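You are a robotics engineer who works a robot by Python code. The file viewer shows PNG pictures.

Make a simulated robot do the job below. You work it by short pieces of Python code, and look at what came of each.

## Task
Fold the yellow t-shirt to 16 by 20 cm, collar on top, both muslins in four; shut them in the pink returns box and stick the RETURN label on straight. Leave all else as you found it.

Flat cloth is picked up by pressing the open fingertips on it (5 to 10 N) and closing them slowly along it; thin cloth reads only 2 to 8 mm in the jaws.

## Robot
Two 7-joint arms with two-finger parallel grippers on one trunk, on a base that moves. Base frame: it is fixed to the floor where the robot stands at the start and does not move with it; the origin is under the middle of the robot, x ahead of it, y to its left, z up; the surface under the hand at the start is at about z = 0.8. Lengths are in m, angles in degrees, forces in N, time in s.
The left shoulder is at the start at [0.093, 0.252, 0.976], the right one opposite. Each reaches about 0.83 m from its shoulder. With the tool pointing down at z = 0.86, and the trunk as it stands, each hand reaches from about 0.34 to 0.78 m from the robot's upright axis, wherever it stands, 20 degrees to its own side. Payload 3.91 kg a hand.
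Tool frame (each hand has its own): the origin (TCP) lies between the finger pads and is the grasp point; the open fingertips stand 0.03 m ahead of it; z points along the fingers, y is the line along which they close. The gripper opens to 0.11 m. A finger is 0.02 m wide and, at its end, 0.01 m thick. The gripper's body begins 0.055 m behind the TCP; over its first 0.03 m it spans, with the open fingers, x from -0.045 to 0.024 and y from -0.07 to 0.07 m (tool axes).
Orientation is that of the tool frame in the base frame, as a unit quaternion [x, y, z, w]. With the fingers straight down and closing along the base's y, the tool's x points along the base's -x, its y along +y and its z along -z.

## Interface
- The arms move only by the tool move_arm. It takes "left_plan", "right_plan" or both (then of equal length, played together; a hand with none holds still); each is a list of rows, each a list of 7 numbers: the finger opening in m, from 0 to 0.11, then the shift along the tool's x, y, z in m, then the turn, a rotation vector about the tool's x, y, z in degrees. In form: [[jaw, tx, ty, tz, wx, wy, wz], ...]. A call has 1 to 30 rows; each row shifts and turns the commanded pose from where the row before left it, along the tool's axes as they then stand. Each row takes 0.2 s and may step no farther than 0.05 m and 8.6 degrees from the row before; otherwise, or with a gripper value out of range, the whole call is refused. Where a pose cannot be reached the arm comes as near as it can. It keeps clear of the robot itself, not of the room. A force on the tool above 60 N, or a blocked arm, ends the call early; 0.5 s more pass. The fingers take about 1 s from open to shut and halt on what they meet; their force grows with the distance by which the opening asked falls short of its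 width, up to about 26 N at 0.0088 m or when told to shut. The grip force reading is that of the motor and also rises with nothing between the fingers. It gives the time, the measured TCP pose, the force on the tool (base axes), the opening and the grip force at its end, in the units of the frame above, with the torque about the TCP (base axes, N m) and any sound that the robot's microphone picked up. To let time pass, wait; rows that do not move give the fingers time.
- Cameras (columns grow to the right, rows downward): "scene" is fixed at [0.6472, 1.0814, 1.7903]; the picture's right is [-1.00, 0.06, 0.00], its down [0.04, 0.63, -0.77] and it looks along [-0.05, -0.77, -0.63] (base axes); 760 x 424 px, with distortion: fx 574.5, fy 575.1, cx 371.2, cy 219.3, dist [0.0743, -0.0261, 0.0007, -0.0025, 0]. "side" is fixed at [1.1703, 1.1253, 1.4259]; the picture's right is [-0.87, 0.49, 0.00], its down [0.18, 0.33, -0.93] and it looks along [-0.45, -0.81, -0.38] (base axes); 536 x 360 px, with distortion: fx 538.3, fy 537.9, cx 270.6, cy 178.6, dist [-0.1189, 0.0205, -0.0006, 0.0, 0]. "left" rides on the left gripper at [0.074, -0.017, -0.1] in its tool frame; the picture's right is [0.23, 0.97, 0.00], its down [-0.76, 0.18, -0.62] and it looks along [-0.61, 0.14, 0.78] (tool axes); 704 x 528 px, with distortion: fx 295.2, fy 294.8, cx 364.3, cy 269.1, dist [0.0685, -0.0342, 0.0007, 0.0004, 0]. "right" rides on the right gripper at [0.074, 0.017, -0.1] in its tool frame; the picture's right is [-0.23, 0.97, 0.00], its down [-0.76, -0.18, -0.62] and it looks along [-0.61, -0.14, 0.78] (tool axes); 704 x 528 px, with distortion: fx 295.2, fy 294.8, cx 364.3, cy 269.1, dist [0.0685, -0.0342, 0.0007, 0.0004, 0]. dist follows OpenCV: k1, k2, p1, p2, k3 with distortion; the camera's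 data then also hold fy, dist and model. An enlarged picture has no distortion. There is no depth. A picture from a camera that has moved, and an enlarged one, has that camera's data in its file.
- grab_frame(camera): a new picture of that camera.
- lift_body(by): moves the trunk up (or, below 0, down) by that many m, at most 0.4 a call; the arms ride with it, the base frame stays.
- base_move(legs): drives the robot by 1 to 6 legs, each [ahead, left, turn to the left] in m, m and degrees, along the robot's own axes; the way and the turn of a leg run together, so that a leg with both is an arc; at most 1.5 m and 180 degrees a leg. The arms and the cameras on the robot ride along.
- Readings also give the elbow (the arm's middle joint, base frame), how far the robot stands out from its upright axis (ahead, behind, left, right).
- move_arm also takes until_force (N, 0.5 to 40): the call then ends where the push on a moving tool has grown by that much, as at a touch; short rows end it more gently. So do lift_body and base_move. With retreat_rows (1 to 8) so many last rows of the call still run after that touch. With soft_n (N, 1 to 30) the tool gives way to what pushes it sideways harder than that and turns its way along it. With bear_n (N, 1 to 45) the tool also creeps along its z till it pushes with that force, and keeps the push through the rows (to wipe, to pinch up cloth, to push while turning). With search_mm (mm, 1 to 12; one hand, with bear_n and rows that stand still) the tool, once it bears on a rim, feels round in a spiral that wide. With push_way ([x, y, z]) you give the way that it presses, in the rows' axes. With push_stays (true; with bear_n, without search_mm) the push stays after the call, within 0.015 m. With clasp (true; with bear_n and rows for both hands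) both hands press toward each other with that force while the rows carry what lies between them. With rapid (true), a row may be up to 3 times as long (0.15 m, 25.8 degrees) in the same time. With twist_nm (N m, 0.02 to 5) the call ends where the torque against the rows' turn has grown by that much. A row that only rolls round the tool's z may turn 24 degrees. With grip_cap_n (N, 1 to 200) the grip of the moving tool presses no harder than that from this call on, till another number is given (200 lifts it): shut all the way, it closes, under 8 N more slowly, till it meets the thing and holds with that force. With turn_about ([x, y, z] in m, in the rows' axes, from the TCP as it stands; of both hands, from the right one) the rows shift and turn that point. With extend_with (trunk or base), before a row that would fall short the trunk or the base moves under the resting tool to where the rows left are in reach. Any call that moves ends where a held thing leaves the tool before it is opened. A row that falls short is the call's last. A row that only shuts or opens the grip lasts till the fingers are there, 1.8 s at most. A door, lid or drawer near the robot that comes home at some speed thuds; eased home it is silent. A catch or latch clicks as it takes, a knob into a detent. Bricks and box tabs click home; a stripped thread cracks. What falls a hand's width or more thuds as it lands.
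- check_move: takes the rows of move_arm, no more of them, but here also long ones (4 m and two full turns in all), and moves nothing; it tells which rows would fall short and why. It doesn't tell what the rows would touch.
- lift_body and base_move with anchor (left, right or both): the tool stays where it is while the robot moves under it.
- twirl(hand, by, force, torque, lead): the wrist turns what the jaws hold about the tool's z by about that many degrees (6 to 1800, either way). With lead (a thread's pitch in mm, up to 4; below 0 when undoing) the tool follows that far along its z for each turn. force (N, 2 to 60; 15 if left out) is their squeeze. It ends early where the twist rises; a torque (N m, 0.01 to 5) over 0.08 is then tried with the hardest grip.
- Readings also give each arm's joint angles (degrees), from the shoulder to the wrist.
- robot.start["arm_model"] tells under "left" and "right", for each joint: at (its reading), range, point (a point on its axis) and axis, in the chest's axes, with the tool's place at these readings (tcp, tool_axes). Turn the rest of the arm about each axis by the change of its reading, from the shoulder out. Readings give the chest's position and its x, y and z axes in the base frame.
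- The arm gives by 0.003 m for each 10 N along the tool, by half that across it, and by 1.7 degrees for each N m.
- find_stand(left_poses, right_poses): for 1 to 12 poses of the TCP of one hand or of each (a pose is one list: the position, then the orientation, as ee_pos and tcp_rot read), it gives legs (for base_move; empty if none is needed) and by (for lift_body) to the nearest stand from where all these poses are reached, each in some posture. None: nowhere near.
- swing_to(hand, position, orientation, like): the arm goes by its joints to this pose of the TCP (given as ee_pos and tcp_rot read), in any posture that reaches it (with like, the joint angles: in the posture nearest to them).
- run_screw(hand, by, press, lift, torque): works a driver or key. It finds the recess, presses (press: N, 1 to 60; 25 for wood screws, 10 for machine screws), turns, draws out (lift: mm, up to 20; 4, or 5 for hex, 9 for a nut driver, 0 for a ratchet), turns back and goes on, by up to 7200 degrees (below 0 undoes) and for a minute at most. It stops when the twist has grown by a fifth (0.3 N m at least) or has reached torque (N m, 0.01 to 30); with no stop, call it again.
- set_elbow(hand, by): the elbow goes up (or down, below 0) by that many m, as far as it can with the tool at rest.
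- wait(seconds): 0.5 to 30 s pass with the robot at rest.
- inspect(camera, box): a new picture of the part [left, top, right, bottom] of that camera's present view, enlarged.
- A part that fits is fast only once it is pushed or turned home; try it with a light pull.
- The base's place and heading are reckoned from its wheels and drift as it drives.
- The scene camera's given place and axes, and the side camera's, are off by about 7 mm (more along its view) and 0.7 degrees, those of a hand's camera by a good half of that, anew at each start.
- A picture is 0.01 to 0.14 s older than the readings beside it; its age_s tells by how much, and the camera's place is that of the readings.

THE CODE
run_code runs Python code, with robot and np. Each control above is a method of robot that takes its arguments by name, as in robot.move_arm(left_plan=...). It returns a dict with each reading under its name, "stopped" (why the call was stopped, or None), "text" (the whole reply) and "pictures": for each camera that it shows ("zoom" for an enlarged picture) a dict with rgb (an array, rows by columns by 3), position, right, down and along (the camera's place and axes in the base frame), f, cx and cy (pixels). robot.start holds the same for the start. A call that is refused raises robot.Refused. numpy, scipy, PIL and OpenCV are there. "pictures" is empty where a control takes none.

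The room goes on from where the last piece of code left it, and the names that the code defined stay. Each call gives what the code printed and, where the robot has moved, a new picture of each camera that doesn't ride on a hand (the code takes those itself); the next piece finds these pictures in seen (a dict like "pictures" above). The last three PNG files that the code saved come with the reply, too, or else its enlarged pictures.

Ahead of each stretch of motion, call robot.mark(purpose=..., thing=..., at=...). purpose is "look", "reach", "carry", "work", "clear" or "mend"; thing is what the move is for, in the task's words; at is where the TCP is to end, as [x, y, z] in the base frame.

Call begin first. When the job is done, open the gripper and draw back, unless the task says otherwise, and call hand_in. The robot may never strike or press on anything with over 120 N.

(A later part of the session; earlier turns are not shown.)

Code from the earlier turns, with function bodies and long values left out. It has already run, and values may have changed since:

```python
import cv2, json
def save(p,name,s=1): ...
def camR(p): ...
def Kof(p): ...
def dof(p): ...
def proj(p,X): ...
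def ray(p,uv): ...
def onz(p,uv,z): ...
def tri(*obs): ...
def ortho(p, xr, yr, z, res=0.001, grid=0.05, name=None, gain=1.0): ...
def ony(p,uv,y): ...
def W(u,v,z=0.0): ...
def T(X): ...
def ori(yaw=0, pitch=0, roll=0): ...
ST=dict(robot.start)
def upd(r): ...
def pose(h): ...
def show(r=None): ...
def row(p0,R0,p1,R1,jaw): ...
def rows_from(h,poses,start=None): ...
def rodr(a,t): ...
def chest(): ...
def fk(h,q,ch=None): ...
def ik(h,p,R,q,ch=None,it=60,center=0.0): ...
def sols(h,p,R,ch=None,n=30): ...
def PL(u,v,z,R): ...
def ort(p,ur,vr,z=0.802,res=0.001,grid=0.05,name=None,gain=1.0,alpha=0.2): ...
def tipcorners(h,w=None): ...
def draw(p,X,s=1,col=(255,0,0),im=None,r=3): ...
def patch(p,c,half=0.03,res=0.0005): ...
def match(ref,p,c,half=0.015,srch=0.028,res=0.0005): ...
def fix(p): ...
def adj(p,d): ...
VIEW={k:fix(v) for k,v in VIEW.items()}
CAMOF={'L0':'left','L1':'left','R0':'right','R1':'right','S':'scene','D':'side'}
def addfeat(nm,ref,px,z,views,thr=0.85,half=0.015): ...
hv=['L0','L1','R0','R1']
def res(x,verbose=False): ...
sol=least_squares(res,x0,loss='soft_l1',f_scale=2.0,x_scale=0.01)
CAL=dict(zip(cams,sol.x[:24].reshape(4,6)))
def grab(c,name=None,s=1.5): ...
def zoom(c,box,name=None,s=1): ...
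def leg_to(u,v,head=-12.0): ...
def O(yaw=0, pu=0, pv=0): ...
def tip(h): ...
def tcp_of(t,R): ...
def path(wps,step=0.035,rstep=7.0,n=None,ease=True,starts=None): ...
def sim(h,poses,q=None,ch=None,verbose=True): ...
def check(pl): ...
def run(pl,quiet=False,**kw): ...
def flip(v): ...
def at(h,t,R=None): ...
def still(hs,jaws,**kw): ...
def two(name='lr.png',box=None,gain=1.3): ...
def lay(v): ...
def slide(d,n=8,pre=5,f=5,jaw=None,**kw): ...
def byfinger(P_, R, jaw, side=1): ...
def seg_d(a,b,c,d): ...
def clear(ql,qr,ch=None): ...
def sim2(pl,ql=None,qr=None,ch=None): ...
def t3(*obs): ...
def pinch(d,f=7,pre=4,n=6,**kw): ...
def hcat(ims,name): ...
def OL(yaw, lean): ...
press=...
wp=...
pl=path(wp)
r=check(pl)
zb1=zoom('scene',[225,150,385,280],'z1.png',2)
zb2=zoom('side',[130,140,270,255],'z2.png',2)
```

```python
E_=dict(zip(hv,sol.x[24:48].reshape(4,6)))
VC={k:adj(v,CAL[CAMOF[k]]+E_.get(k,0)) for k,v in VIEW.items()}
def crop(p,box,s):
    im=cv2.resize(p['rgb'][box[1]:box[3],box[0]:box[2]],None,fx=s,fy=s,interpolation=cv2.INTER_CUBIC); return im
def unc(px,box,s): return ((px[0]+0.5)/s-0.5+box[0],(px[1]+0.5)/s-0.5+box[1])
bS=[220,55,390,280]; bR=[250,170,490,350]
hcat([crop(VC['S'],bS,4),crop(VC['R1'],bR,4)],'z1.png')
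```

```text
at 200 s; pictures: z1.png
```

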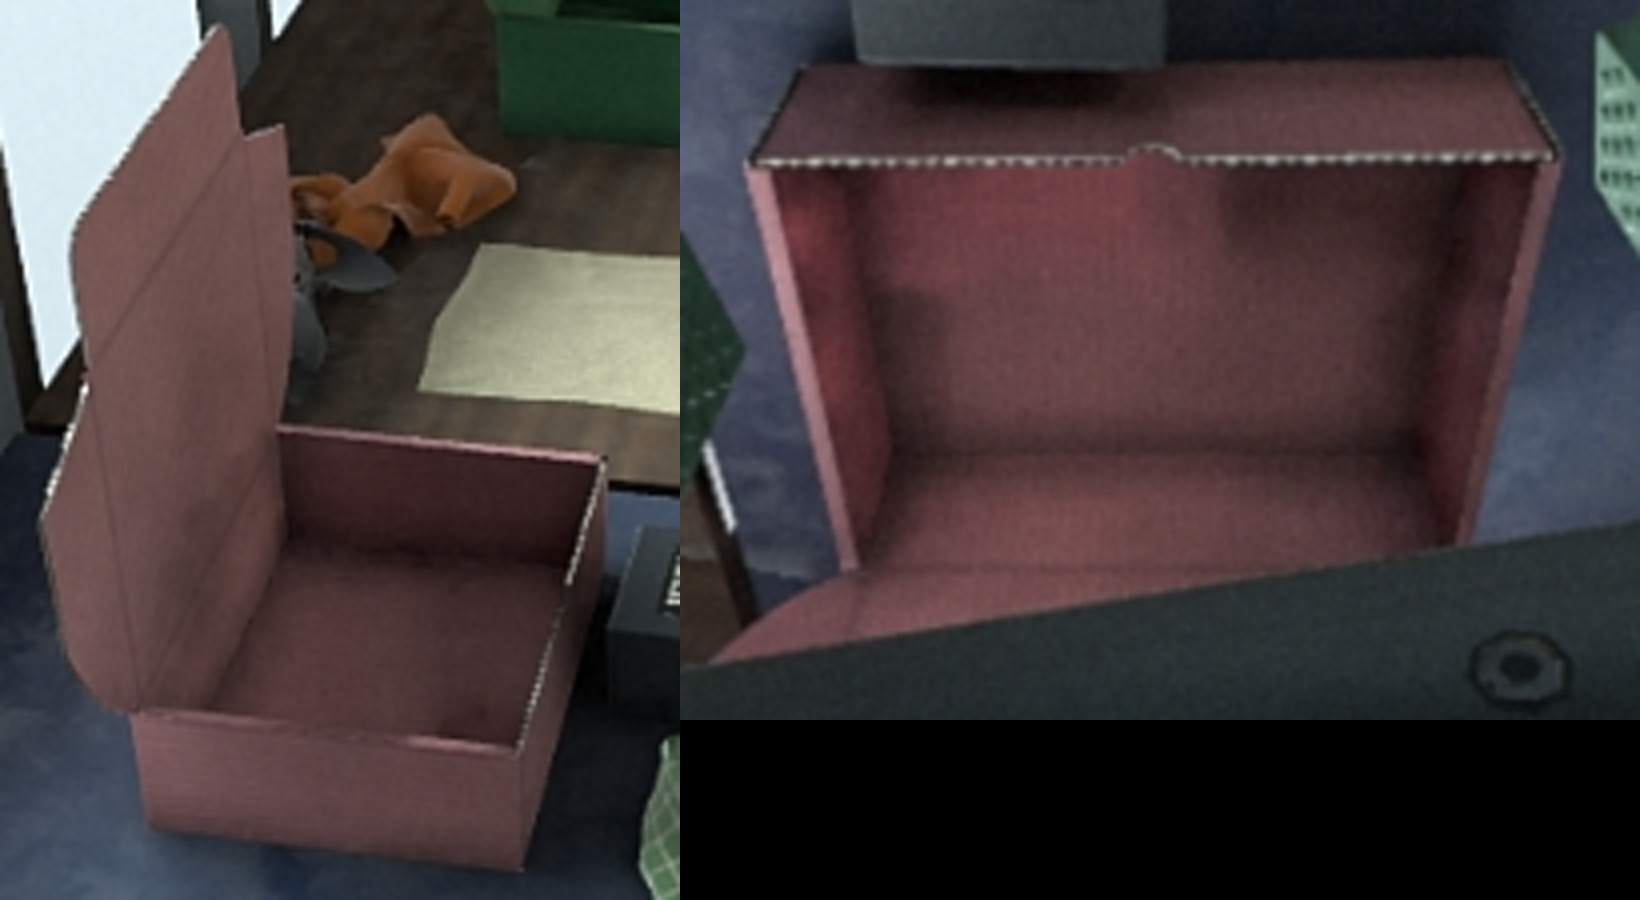

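```python
s_=lambda x,y:(VC['S'],unc((x,y),bS,4)); r_=lambda x,y:(VC['R1'],unc((x-680,y),bR,4))
print('front-left top');t3(s_(517,757),r_(1558,157))
print('front-left bottom');t3(s_(521,871),r_(1503,62))
print('front-right top');t3(s_(605,457),r_(748,160),(zb2,(699/2,118/2)))
print('back-right top inner');t3(s_(279,433),r_(857,569))
print('back-left top');t3(s_(133,713),(zb2,(266/2,450/2)))
print('back-left bottom');t3(s_(150,828),(zb2,(286/2,668/2)))
print('front right bottom',T(onz(VC['R1'],unc((803-680,66),bR,4),0.80)))
print('floor back', [T(onz(VC['R1'],unc((x-680,y),bR,4),0.803)).round(3) for x,y in[(893,455),(1420,452)]])
def onu(p,px,u):
    d=T(ray(p,px)[0]); c=T(p['position']); return (c+d*(u-c[0])/d[0]).round(3)
def onv(p,px,v):
    d=T(ray(p,px)[0]); c=T(p['position']); return (c+d*(v-c[1])/d[1]).round(3)
for nm,px,v in[('lid crease left',(89,375),0.19),('lid crease right',(243,137),-0.088),('hinge left',(140,710),0.19),('tuck top right',(222,25),-0.08),('tuck top left',(75,240),0.18)]:
    print(nm,onv(*s_(*px),v))
print('wing left top',t3(s_(42,517),(zb1,(277/2,225/2)),(VC['D'],(155.5,178))))
print('side lid top',[onv(VC['D'],px,0.19) for px in[(147,88),(141,85)]])
```

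```text
front-left top
[0.6056 0.1972 0.8928] [0.0006, 0.0006]
front-left bottom
[0.6054 0.1979 0.8009] [0.0011, 0.0011]
front-right top
[ 0.6008 -0.1184  0.8926] [0.001, 0.0002, 0.0008]
back-right top inner
[ 0.8329 -0.1154  0.8911] [0.001, 0.001]
back-left top
[0.8373 0.1957 0.8933] [0.0006, 0.0006]
back-left bottom
[0.8373 0.1982 0.8017] [0.0008, 0.0008]
front right bottom [ 0.6016687  -0.11739752  0.8       ]
floor back [array([ 0.834, -0.112,  0.803]), array([0.838, 0.19 , 0.803])]
lid crease left [0.833 0.19  1.126]
lid crease right [ 0.826 -0.088  1.129]
hinge left [0.835 0.19  0.892]
tuck top right [ 0.829 -0.08   1.205]
tuck top left [0.833 0.18  1.201]
[0.8556 0.2142 1.0245] [0.0217, 0.0212, 0.0429]
wing left top [0.85556929 0.21416283 1.0245    ]
side lid top [array([0.833, 0.19 , 1.184]), array([0.845, 0.19 , 1.191])]
at 200 s; pictures: none, as the robot has not moved
```

```python
robot.mark(purpose='reach',thing='yellow t-shirt',at=at('right',(0.672,0.492,0.804)))
pl=path({'left':[((0.675,0.649,0.86),O(0,0,-6),0.036),((0.675,0.647,0.812),O(0,0,-5),0.036)],'right':[((0.671,0.489,0.86),O(0,0,6),0.036),((0.671,0.491,0.813),O(0,0,6),0.036)]},step=0.026); sim2(pl); r=check(pl)
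if 'every row' in r['text']:
    run(pl,quiet=True)
    r=pinch({'left':(0,-0.014,0),'right':(0,0.014,0)},f=8,pre=6,n=7)
    _=two('lrz.png',[240,90,480,270]); z=zoom('side',[190,280,340,360],'z1.png',1.8)
```

```text
left maxerr 0.0000 at 3 min margin 30 at 0 qmin [101.  23. -89.  77.  81. -85.  53.] qmax [111.  27. -86.  83.  91. -79.  54.] elbow zmin 1.08
right maxerr 0.0000 at 6 min margin 37 at 0 qmin [ 106.   17.  -97.   76.  -94.   74. -120.] qmax [ 117.   22.  -95.   83.  -84.   78. -118.] elbow zmin 1.09
clear min 0.017 at 6 of 7
every row is in reach
>> ["left joints allow a turn about the tool's z of: [220.0, -120.0]", "right joints allow a turn about the tool's z of: [290.0, -50.0]"]
t 205.1 stopped None base [0.2162, 0.4978, -10.6]
  left tcp(uvz) [0.6747 0.6338 0.8348] tip [0.6748 0.6312 0.8049] zax [ 0.   -0.09 -1.  ] yax [ 0.01  1.   -0.09] F [-0.3 -0.9  8. ] jaw 0.0 20.1 q [101, 20, -91, 75, 82, -77, 54]
  right tcp(uvz) [0.671  0.503  0.8355] tip [0.6708 0.5062 0.8057] zax [-0.01  0.11 -0.99] yax [-0.    0.99  0.11] F [-0.  -1.8  6.4] jaw 0.0075 11.9 q [107, 14, -101, 73, -90, 70, -120]
at 206 s; pictures: scene, side, lrz.png, z1.png
```

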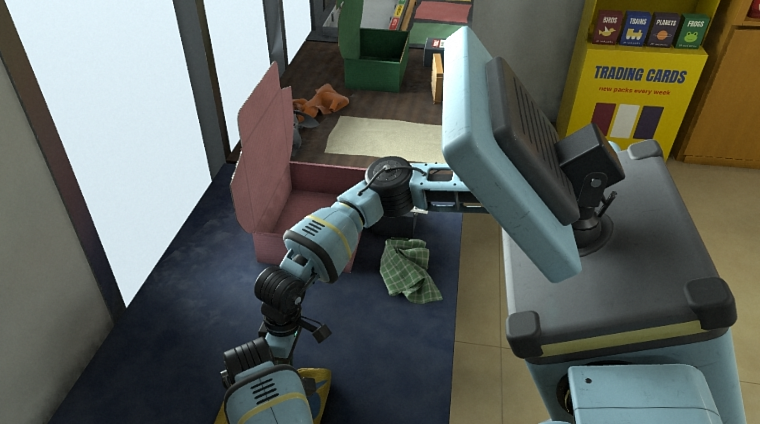

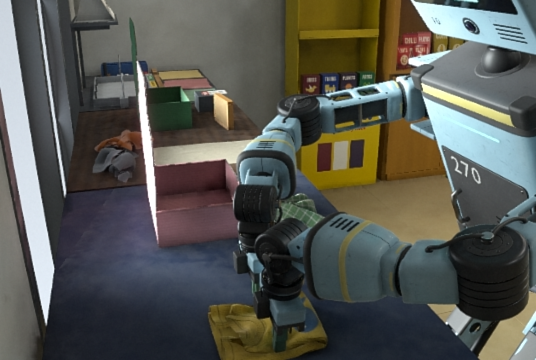

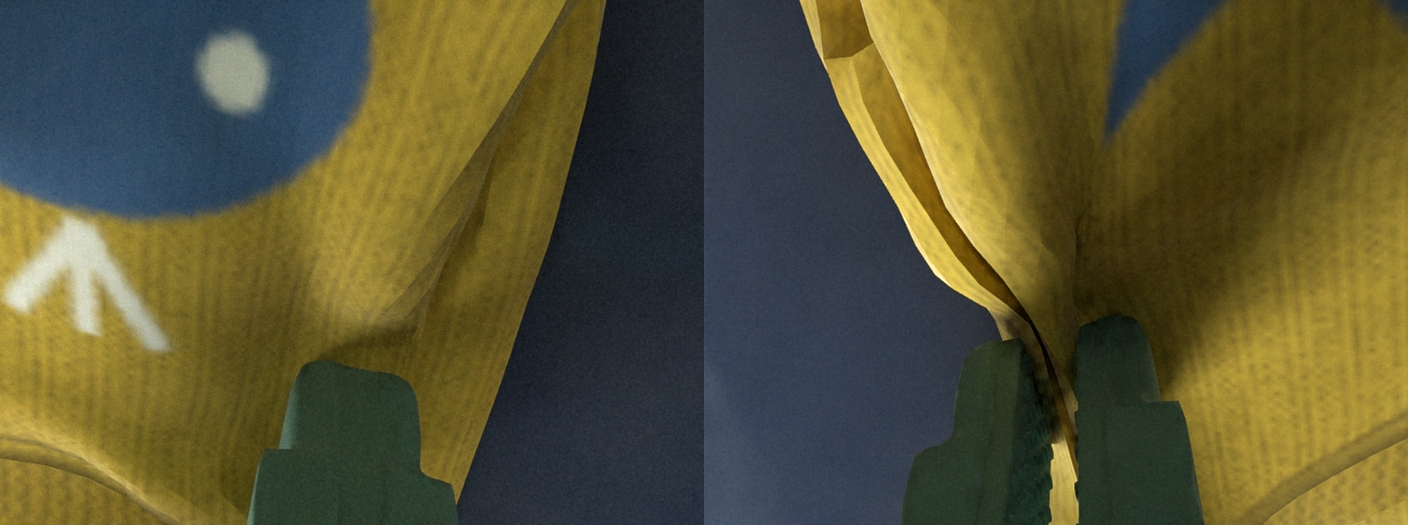

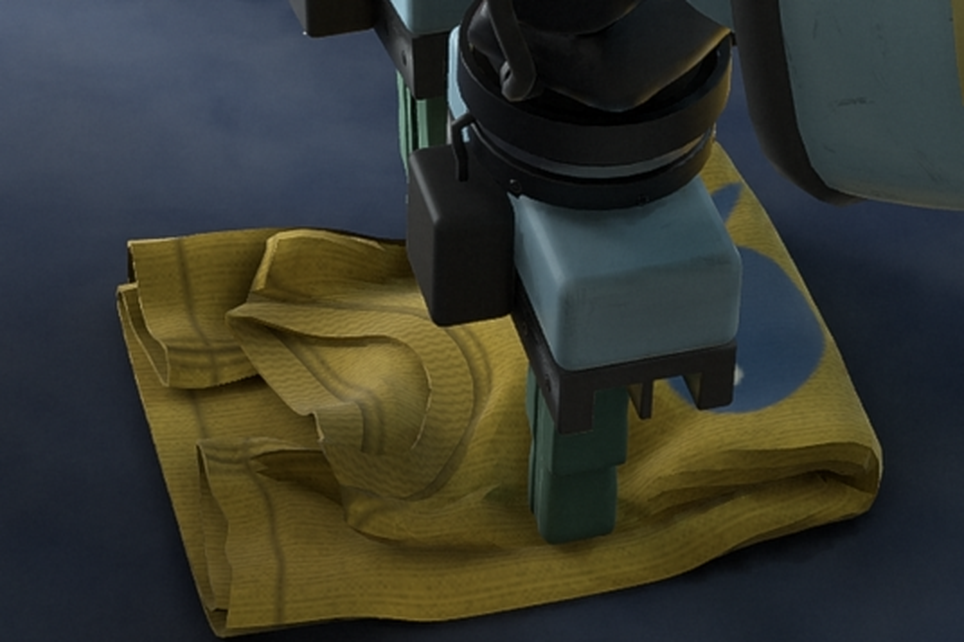

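```python
robot.mark(purpose='mend',thing='yellow t-shirt',at=at('left',(0.675,0.642,0.804)))
pl=path({'left':[((0.675,0.635,0.826),O(0,0,-8),0.0),((0.675,0.642,0.83),O(0,0,-13),0.034)]},n=3,ease=False); run(pl,quiet=True)
L3=grab('left'); hcat([ort(L3,(0.60,0.80),(0.57,0.70),0.805,0.0003,0.01,gain=1.3)],'o1.png')
```

```text
>> ["left joints allow a turn about the tool's z of: [220.0, -120.0]"]
at 207 s; pictures: scene, side, o1.png
```

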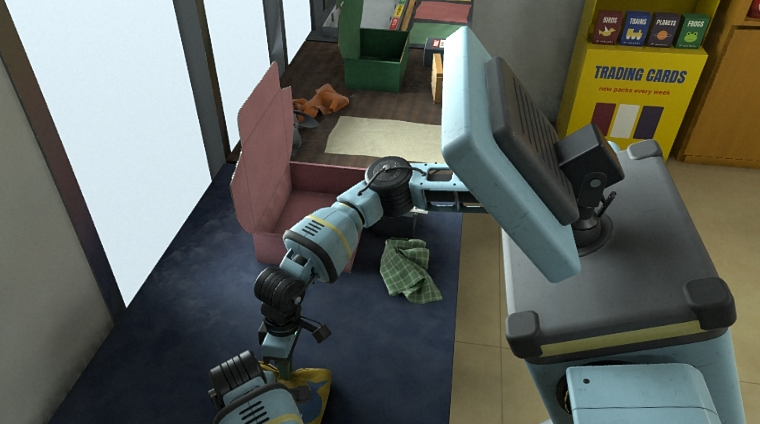

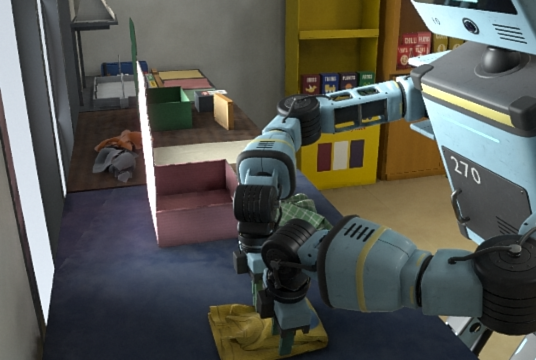

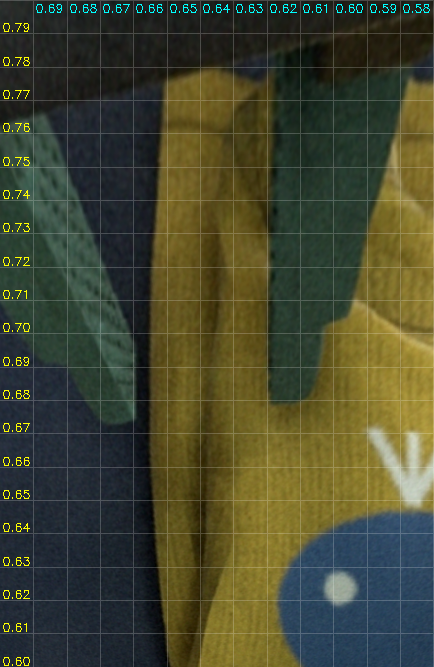

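```python
show()
robot.mark(purpose='mend',thing='yellow t-shirt',at=at('left',(0.675,0.629,0.804)))
pl=path({'left':[((0.675,0.6425,0.811),None,0.034)]},n=2,ease=False); run(pl,quiet=True)
r=press('left',6,n=6)
r=pinch({'left':(0,-0.014,-0.0005)},f=0,n=7)
_=two('lrz.png',[240,90,480,270]); z=zoom('side',[190,280,340,360],'z1.png',1.8)
```

```text
t 206.8 stopped None base [0.2162, 0.4978, -10.6]
  left tcp(uvz) [0.675  0.6491 0.8552] tip [0.675  0.6425 0.8259] zax [-0.   -0.22 -0.98] yax [-0.    0.98 -0.22] F [-0.2 -0.2  0.3] jaw 0.0338 0.1 q [100, 26, -86, 79, 86, -75, 50]
  right tcp(uvz) [0.6713 0.5034 0.8354] tip [0.6712 0.5066 0.8056] zax [-0.01  0.11 -0.99] yax [-0.    0.99  0.11] F [-0.4 -1.5  6.8] jaw 0.0075 12.0 q [107, 14, -101, 73, -90, 70, -120]
>> ["left joints allow a turn about the tool's z of: [220.0, -120.0]"]
t 209.2 stopped None base [0.2162, 0.4979, -10.6]
  left tcp(uvz) [0.6746 0.6489 0.8327] tip [0.6745 0.6423 0.8034] zax [-0.   -0.22 -0.98] yax [-0.    0.98 -0.22] F [-2.3  0.7  6.3] jaw 0.0338 0.1 q [98, 25, -86, 77, 84, -73, 49]
  right tcp(uvz) [0.6711 0.5033 0.8354] tip [0.671  0.5066 0.8056] zax [-0.    0.11 -0.99] yax [-0.    0.99  0.11] F [ 0.2 -1.8  6.8] jaw 0.0075 12.1 q [107, 14, -101, 73, -90, 70, -120]
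t 211.6 stopped None base [0.2162, 0.4979, -10.6]
  left tcp(uvz) [0.6757 0.6362 0.8335] tip [0.6758 0.6294 0.8043] zax [ 0.   -0.23 -0.97] yax [ 0.    0.97 -0.23] F [-0.8  1.5  8.8] jaw 0.0075 8.1 q [98, 24, -86, 76, 84, -73, 50]
  right tcp(uvz) [0.6711 0.5034 0.8354] tip [0.671  0.5066 0.8056] zax [-0.    0.11 -0.99] yax [-0.    0.99  0.11] F [ 0.4 -1.5  6.6] jaw 0.0075 12.7 q [107, 14, -101, 73, -90, 70, -120]
at 212 s; pictures: scene, side, lrz.png, z1.png
```

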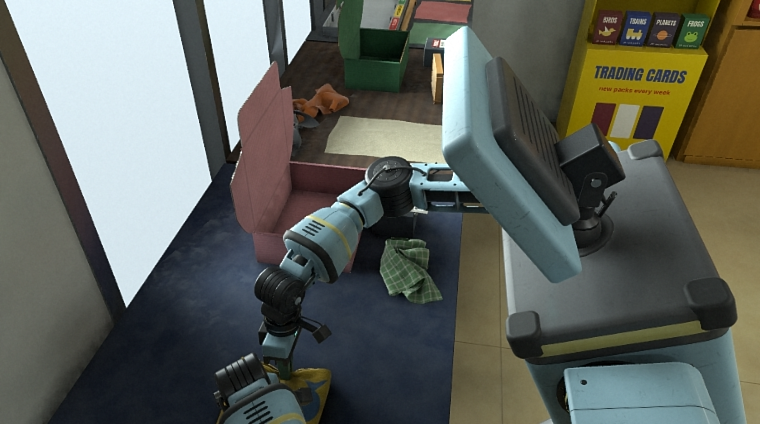

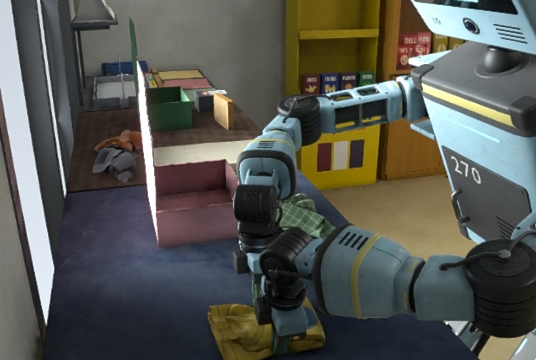

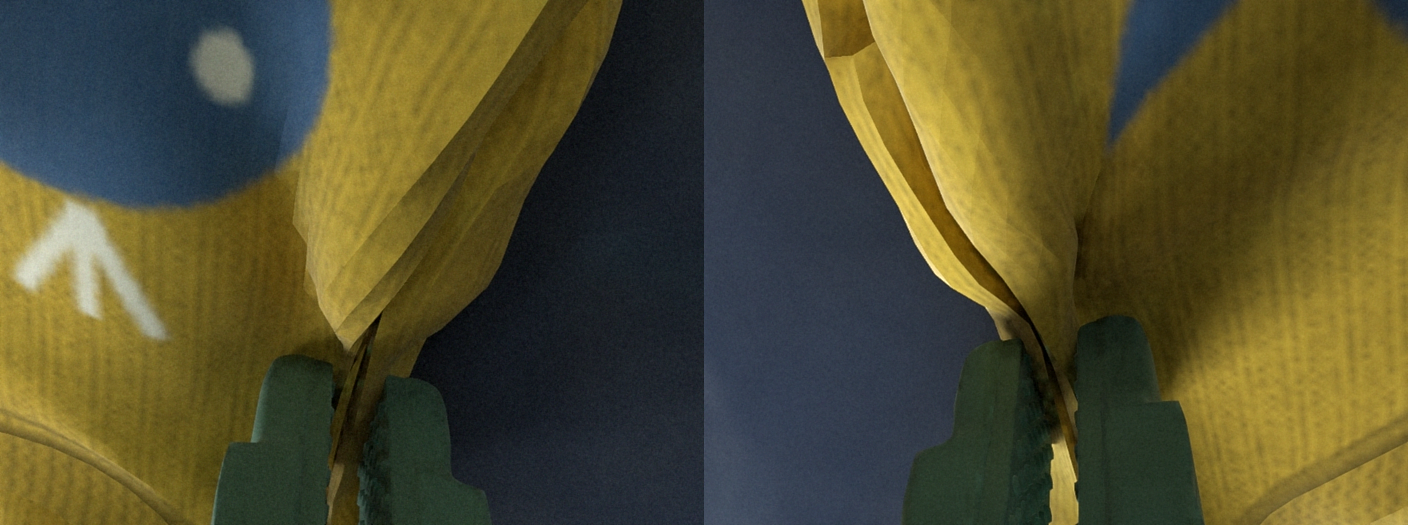

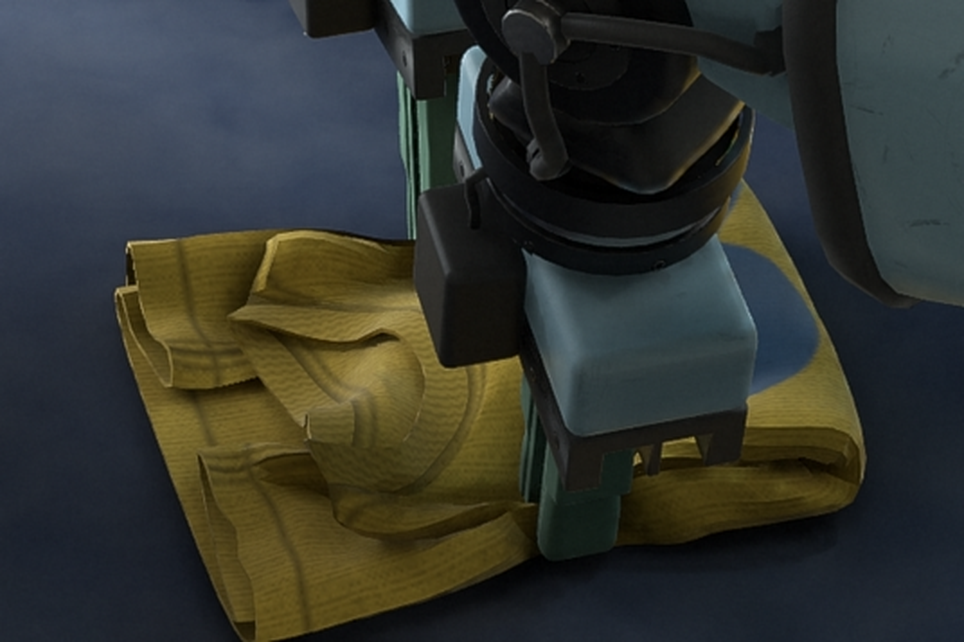

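```python
robot.mark(purpose='carry',thing='yellow t-shirt',at=at('right',(0.668,0.511,0.88)))
pl=path({'left':[((0.675,0.627,0.83),O(0,0,-13),0),((0.672,0.625,0.88),O(0,0,-13),0)],'right':[((0.671,0.509,0.831),O(0,0,10),0),((0.668,0.511,0.88),O(0,0,13),0)]},step=0.016); sim2(pl); r=check(pl)
if 'every row' in r['text']:
    run(pl); L3,R3=two(); z=zoom('side',[190,230,350,360],'z1.png',1.8)
```

```text
left maxerr 0.0000 at 4 min margin 35 at 6 qmin [ 98.  24. -85.  77.  83. -80.  50.] qmax [104.  25. -83.  81.  87. -74.  54.] elbow zmin 1.06
right maxerr 0.0000 at 1 min margin 38 at 0 qmin [ 106.   15.  -99.   74.  -91.   71. -120.] qmax [ 109.   20.  -91.   80.  -89.   74. -119.] elbow zmin 1.10
clear min -0.000 at 0 of 7
every row is in reach
>> ["left joints allow a turn about the tool's z of: [220.0, -120.0]", "right joints allow a turn about the tool's z of: [290.0, -50.0]"]
t 213.8 stopped None base [0.2162, 0.4978, -10.6]
  left tcp(uvz) [0.6724 0.6312 0.9046] tip [0.6722 0.6246 0.8753] zax [-0.01 -0.22 -0.98] yax [-0.01  0.98 -0.22] F [-0.1 -0.2 -0.1] jaw 0.0065 6.7 q [104, 25, -84, 81, 88, -80, 54]
  right tcp(uvz) [0.6684 0.5042 0.9058] tip [0.6683 0.5109 0.8766] zax [-0.    0.23 -0.97] yax [0.   0.97 0.23] F [ 0.1 -0.2 -0.1] jaw 0.007 10.3 q [112, 20, -95, 80, -86, 72, -119]
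at 216 s; pictures: scene, side, lr.png, z1.png
```

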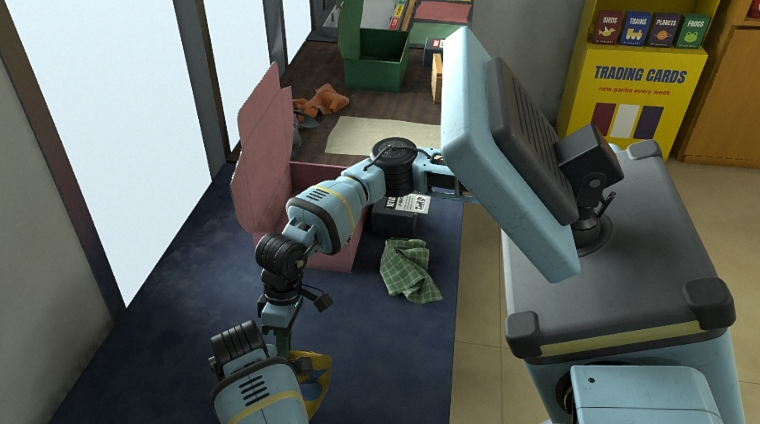

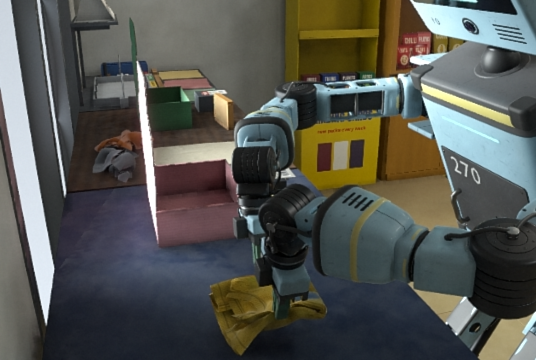

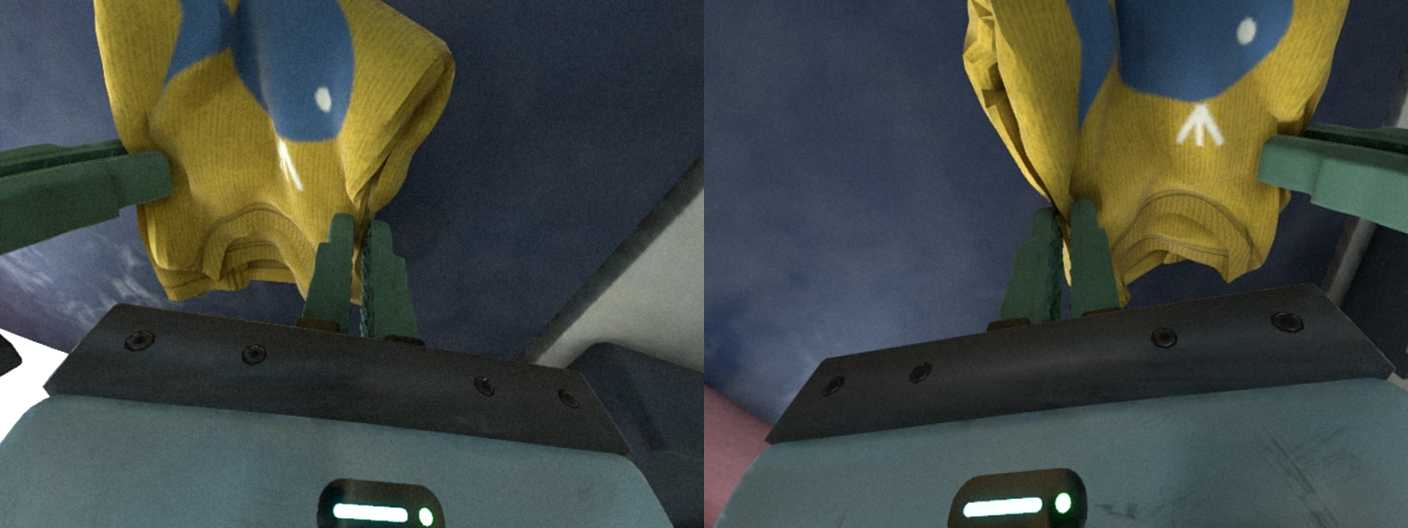

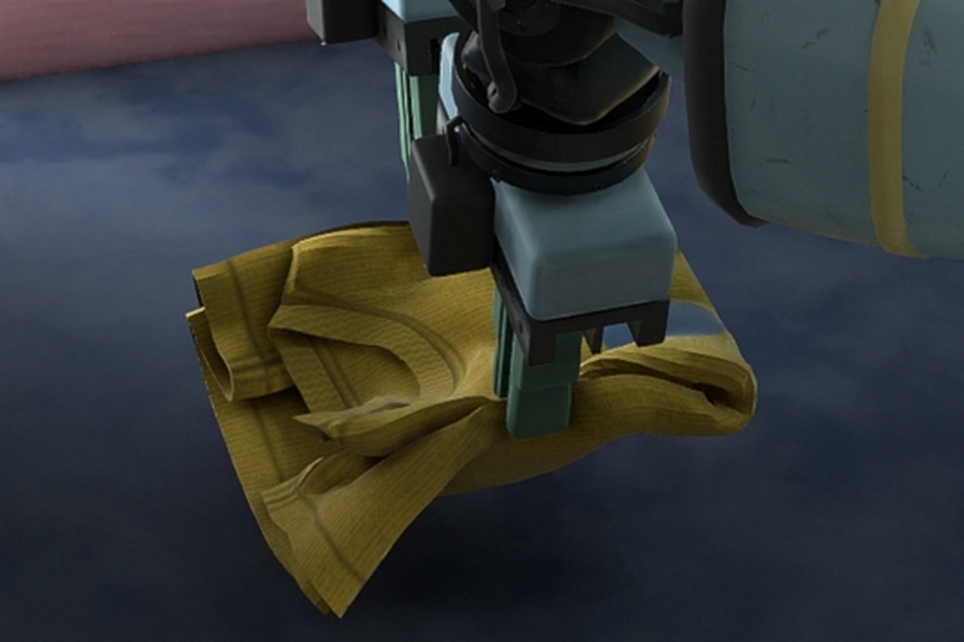

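```python
robot.mark(purpose='carry',thing='yellow t-shirt',at=at('right',(0.645,0.511,0.99)))
pl=path({'left':[((0.648,0.625,0.99),None,0)],'right':[((0.644,0.511,0.99),None,0)]},step=0.022); run(pl,quiet=True)
lg=leg_to(0.135,0.02,ST['robot x, y, heading'][2]); print(lg)
robot.mark(purpose='carry',thing='yellow t-shirt',at=at('right',(0.67,0.0,0.99)))
upd(robot.base_move(legs=[lg])); show(); print(T(ST['robot x, y, heading'][:2]+[0]))
L3,R3=two(); z=zoom('side',[130,110,330,260],'z1.png',1.8)
```

```text
>> ["left joints allow a turn about the tool's z of: [230.0, -110.0]", "right joints allow a turn about the tool's z of: [310.0, -60.0]"]
[0.014508704532391276, -0.5123798130641027, 0.0]
t 223.9 stopped None base [0.1477, 0.0024, -9.1]
  left tcp(uvz) [0.6797 0.1438 1.0195] tip [0.6796 0.1371 0.9902] zax [-0.   -0.22 -0.98] yax [-0.03  0.97 -0.22] F [-0.2 -0.1 -0.3] jaw 0.0065 6.4 q [113, 27, -79, 88, 95, -90, 61]
  right tcp(uvz) [0.6786 0.0165 1.0189] tip [0.6783 0.0232 0.9897] zax [-0.01  0.22 -0.97] yax [-0.02  0.97  0.22] F [ 0.1  0.  -0.3] jaw 0.007 10.1 q [121, 22, -90, 88, -80, 81, -113]
[0.14397341 0.03305611 0.        ]
at 224 s; pictures: scene, side, lr.png, z1.png
```

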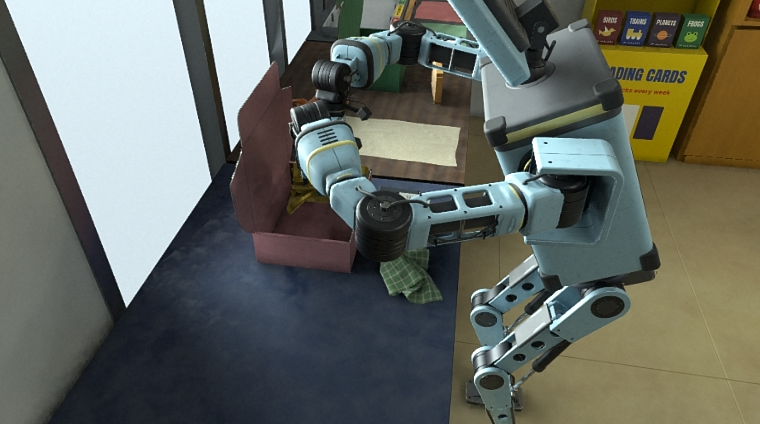

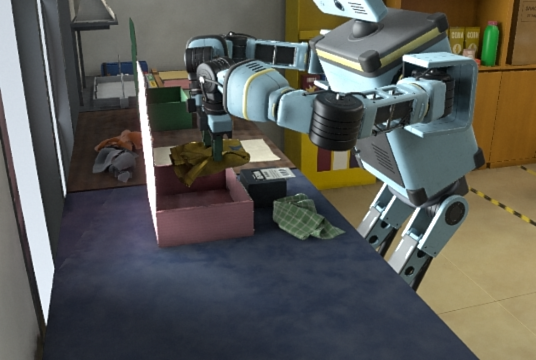

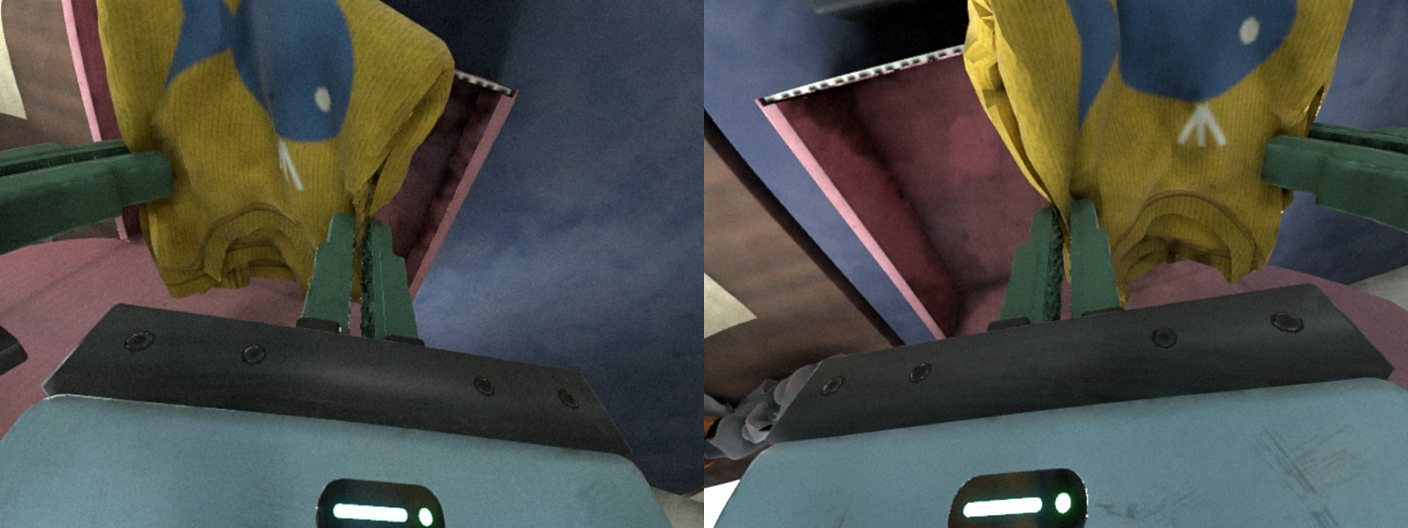

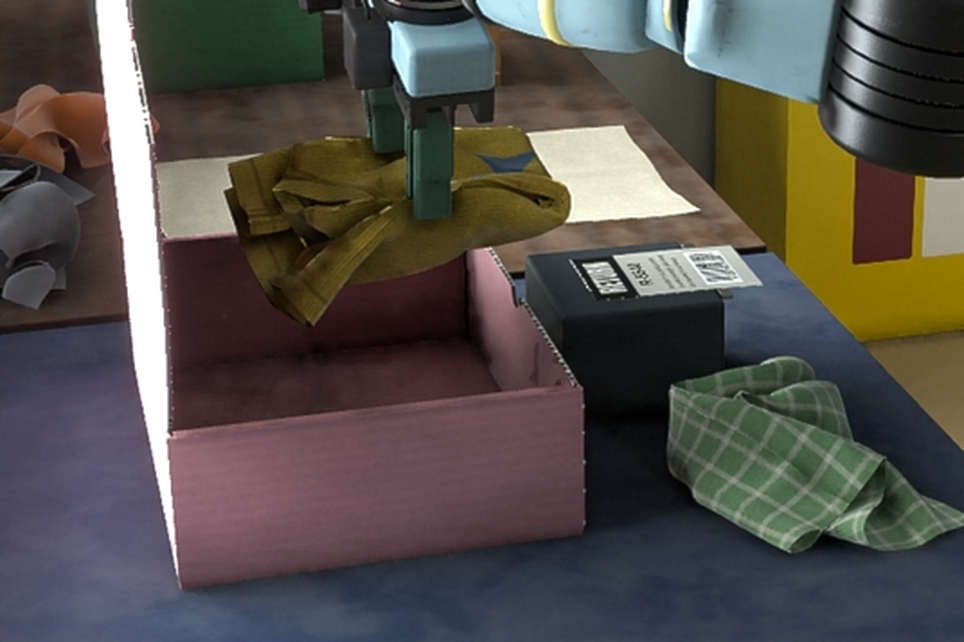

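```python
print('FL top',T(onz(L3,(519,91),0.893)).round(4),'BR top inner',T(onz(L3,(128,240),0.892)).round(4))
print('FR top',T(onz(R3,(755-704,99),0.893)).round(4),'BR',T(onz(R3,(944-704,337),0.892)).round(4))
D_=grab('side'); 
t3((L3,(455,62)),(z,(571/1.8,205/1.8)))
print(onv(z,(311/1.8,326/1.8),0.16),onv(z,(228/1.8,165/1.8),0.0))
```

```text
FL top [0.606  0.1976 0.893 ] BR top inner [ 0.8416 -0.1095  0.892 ]
FR top [ 0.6018 -0.1199  0.893 ] BR [ 0.8172 -0.1136  0.892 ]
[0.6    0.1531 0.9886] [0.0029, 0.0029]
[0.751 0.16  0.935] [0.774 0.    0.98 ]
at 224 s; pictures: none, as the robot has not moved
```

```python
wp={'left':[((0.715,0.108,0.965),O(0,0,-12),0),((0.729,0.099,0.90),O(0,0,-11),0),((0.729,0.100,0.855),O(0,0,-10),0),((0.721,0.1015,0.825),O(0,0,-10),0)],
    'right':[((0.710,-0.006,0.965),O(0,0,12),0),((0.723,-0.017,0.90),O(0,0,11),0),((0.723,-0.019,0.855),O(0,0,10),0),((0.715,-0.0215,0.825),O(0,0,10),0)]}
pl=path(wp,step=0.018); sim2(pl); r=check(pl)
if 'every row' in r['text']:
    robot.mark(purpose='carry',thing='yellow t-shirt',at=[float(x) for x in pl['right'][-1][0]])
    run(pl); L3,R3=two(); z=zoom('side',[130,110,330,260],'z1.png',1.8)
```

```text
left maxerr 0.0000 at 12 min margin 27 at 0 qmin [101.  15. -87.  68.  83. -88.  50.] qmax [115.  26. -81.  86.  96. -77.  59.] elbow zmin 1.07
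right maxerr 0.0000 at 3 min margin 34 at 1 qmin [ 105.   22.  -93.   77.  -93.   72. -123.] qmax [ 121.   24.  -89.   87.  -80.   81. -114.] elbow zmin 1.09
clear min -0.003 at 9 of 13
every row is in reach
>> ["left joints allow a turn about the tool's z of: [220.0, -120.0]", "right joints allow a turn about the tool's z of: [290.0, -50.0]"]
t 226.9 stopped None base [0.1477, 0.0024, -9.1]
  left tcp(uvz) [0.7203 0.1067 0.8542] tip [0.7203 0.1013 0.8247] zax [ 0.   -0.18 -0.98] yax [ 0.    0.98 -0.18] F [-0.1 -0.   0.1] jaw 0.0065 5.7 q [101, 16, -86, 70, 83, -77, 50]
  right tcp(uvz) [ 0.7147 -0.0267  0.8544] tip [ 0.7147 -0.0214  0.8249] zax [-0.    0.18 -0.98] yax [0.   0.98 0.18] F [ 0.1 -0.3  0.2] jaw 0.007 10.7 q [106, 23, -96, 78, -90, 70, -122]
at 227 s; pictures: scene, side, lr.png, z1.png
```

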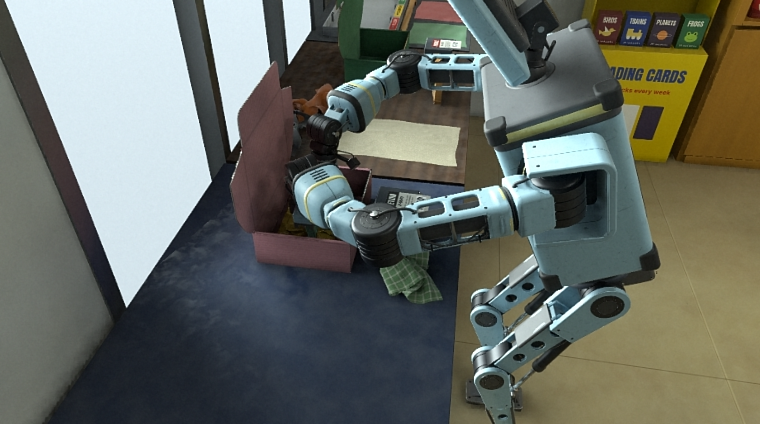

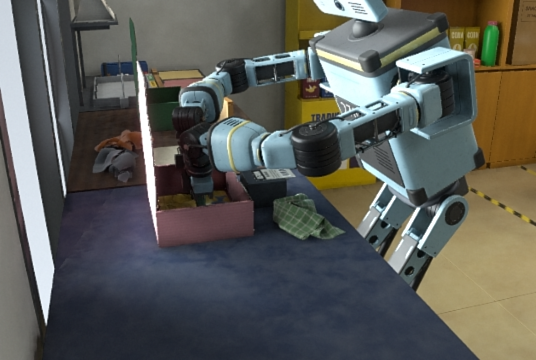

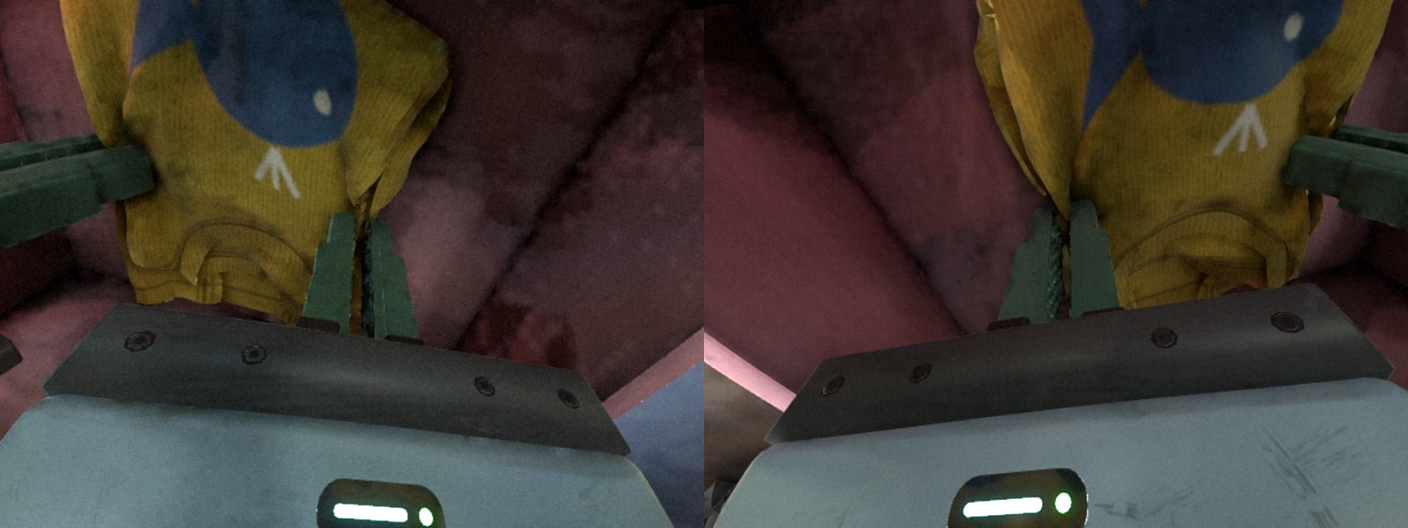

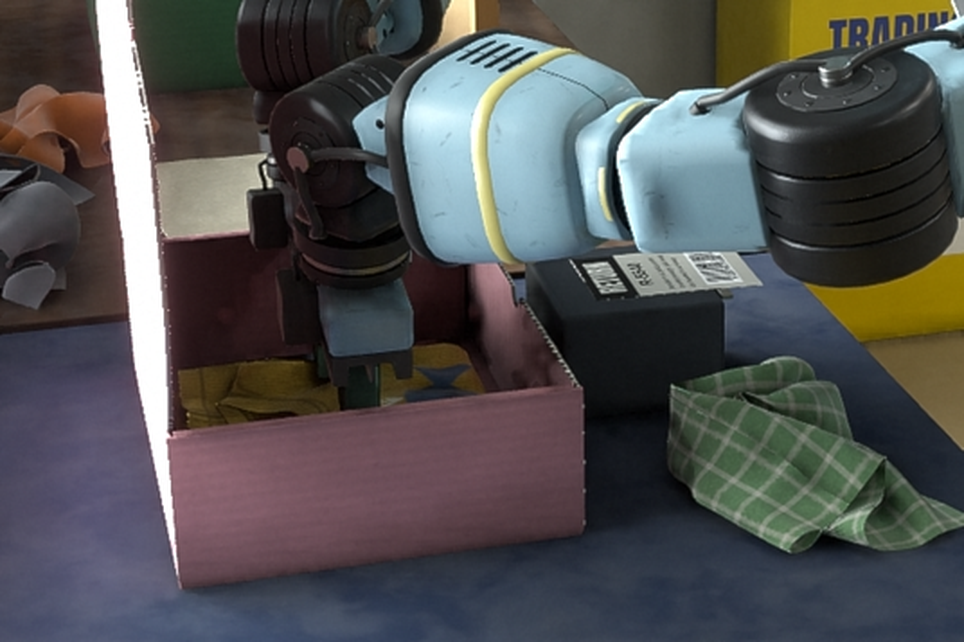

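```python
wp={'left':[((0.720,0.103,0.828),None,0.035),((0.718,0.116,0.85),None,0.04),((0.69,0.135,0.93),None,0.04),((0.64,0.15,0.99),O(0,0,-8),0.04)],
    'right':[((0.715,-0.023,0.828),None,0.035),((0.713,-0.036,0.85),None,0.04),((0.685,-0.055,0.93),None,0.04),((0.64,-0.07,0.99),O(0,0,8),0.04)]}
pl=path(wp,step=0.028)
for h in pl: pl[h]=[(*pose(h),0.022)]+pl[h]
r=check(pl)
robot.mark(purpose='clear',thing='yellow t-shirt',at=[float(x) for x in pl['right'][-1][0]])
run(pl); L3,R3=two()
hcat([ort(p,(0.58,0.87),(-0.13,0.21),0.81,0.0005,0.02,gain=1.6) for p in (L3,R3)],'o1.png')
```

```text
every row is in reach
>> ["left joints allow a turn about the tool's z of: [230.0, -100.0]", "right joints allow a turn about the tool's z of: [300.0, -60.0]"]
t 230.1 stopped None base [0.1477, 0.0024, -9.1]
  left tcp(uvz) [0.6407 0.1542 1.0202] tip [0.6406 0.1501 0.9905] zax [-0.   -0.13 -0.99] yax [-0.    0.99 -0.13] F [-0.4  0.3  0.4] jaw 0.04 0.1 q [115, 30, -80, 98, 94, -93, 66]
  right tcp(uvz) [ 0.6399 -0.0737  1.0202] tip [ 0.6398 -0.0695  0.9905] zax [-0.    0.14 -0.99] yax [-0.    0.99  0.14] F [0.2 0.1 0.2] jaw 0.0403 0.0 q [122, 37, -90, 104, -80, 85, -110]
at 230 s; pictures: scene, side, lr.png, o1.png
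```

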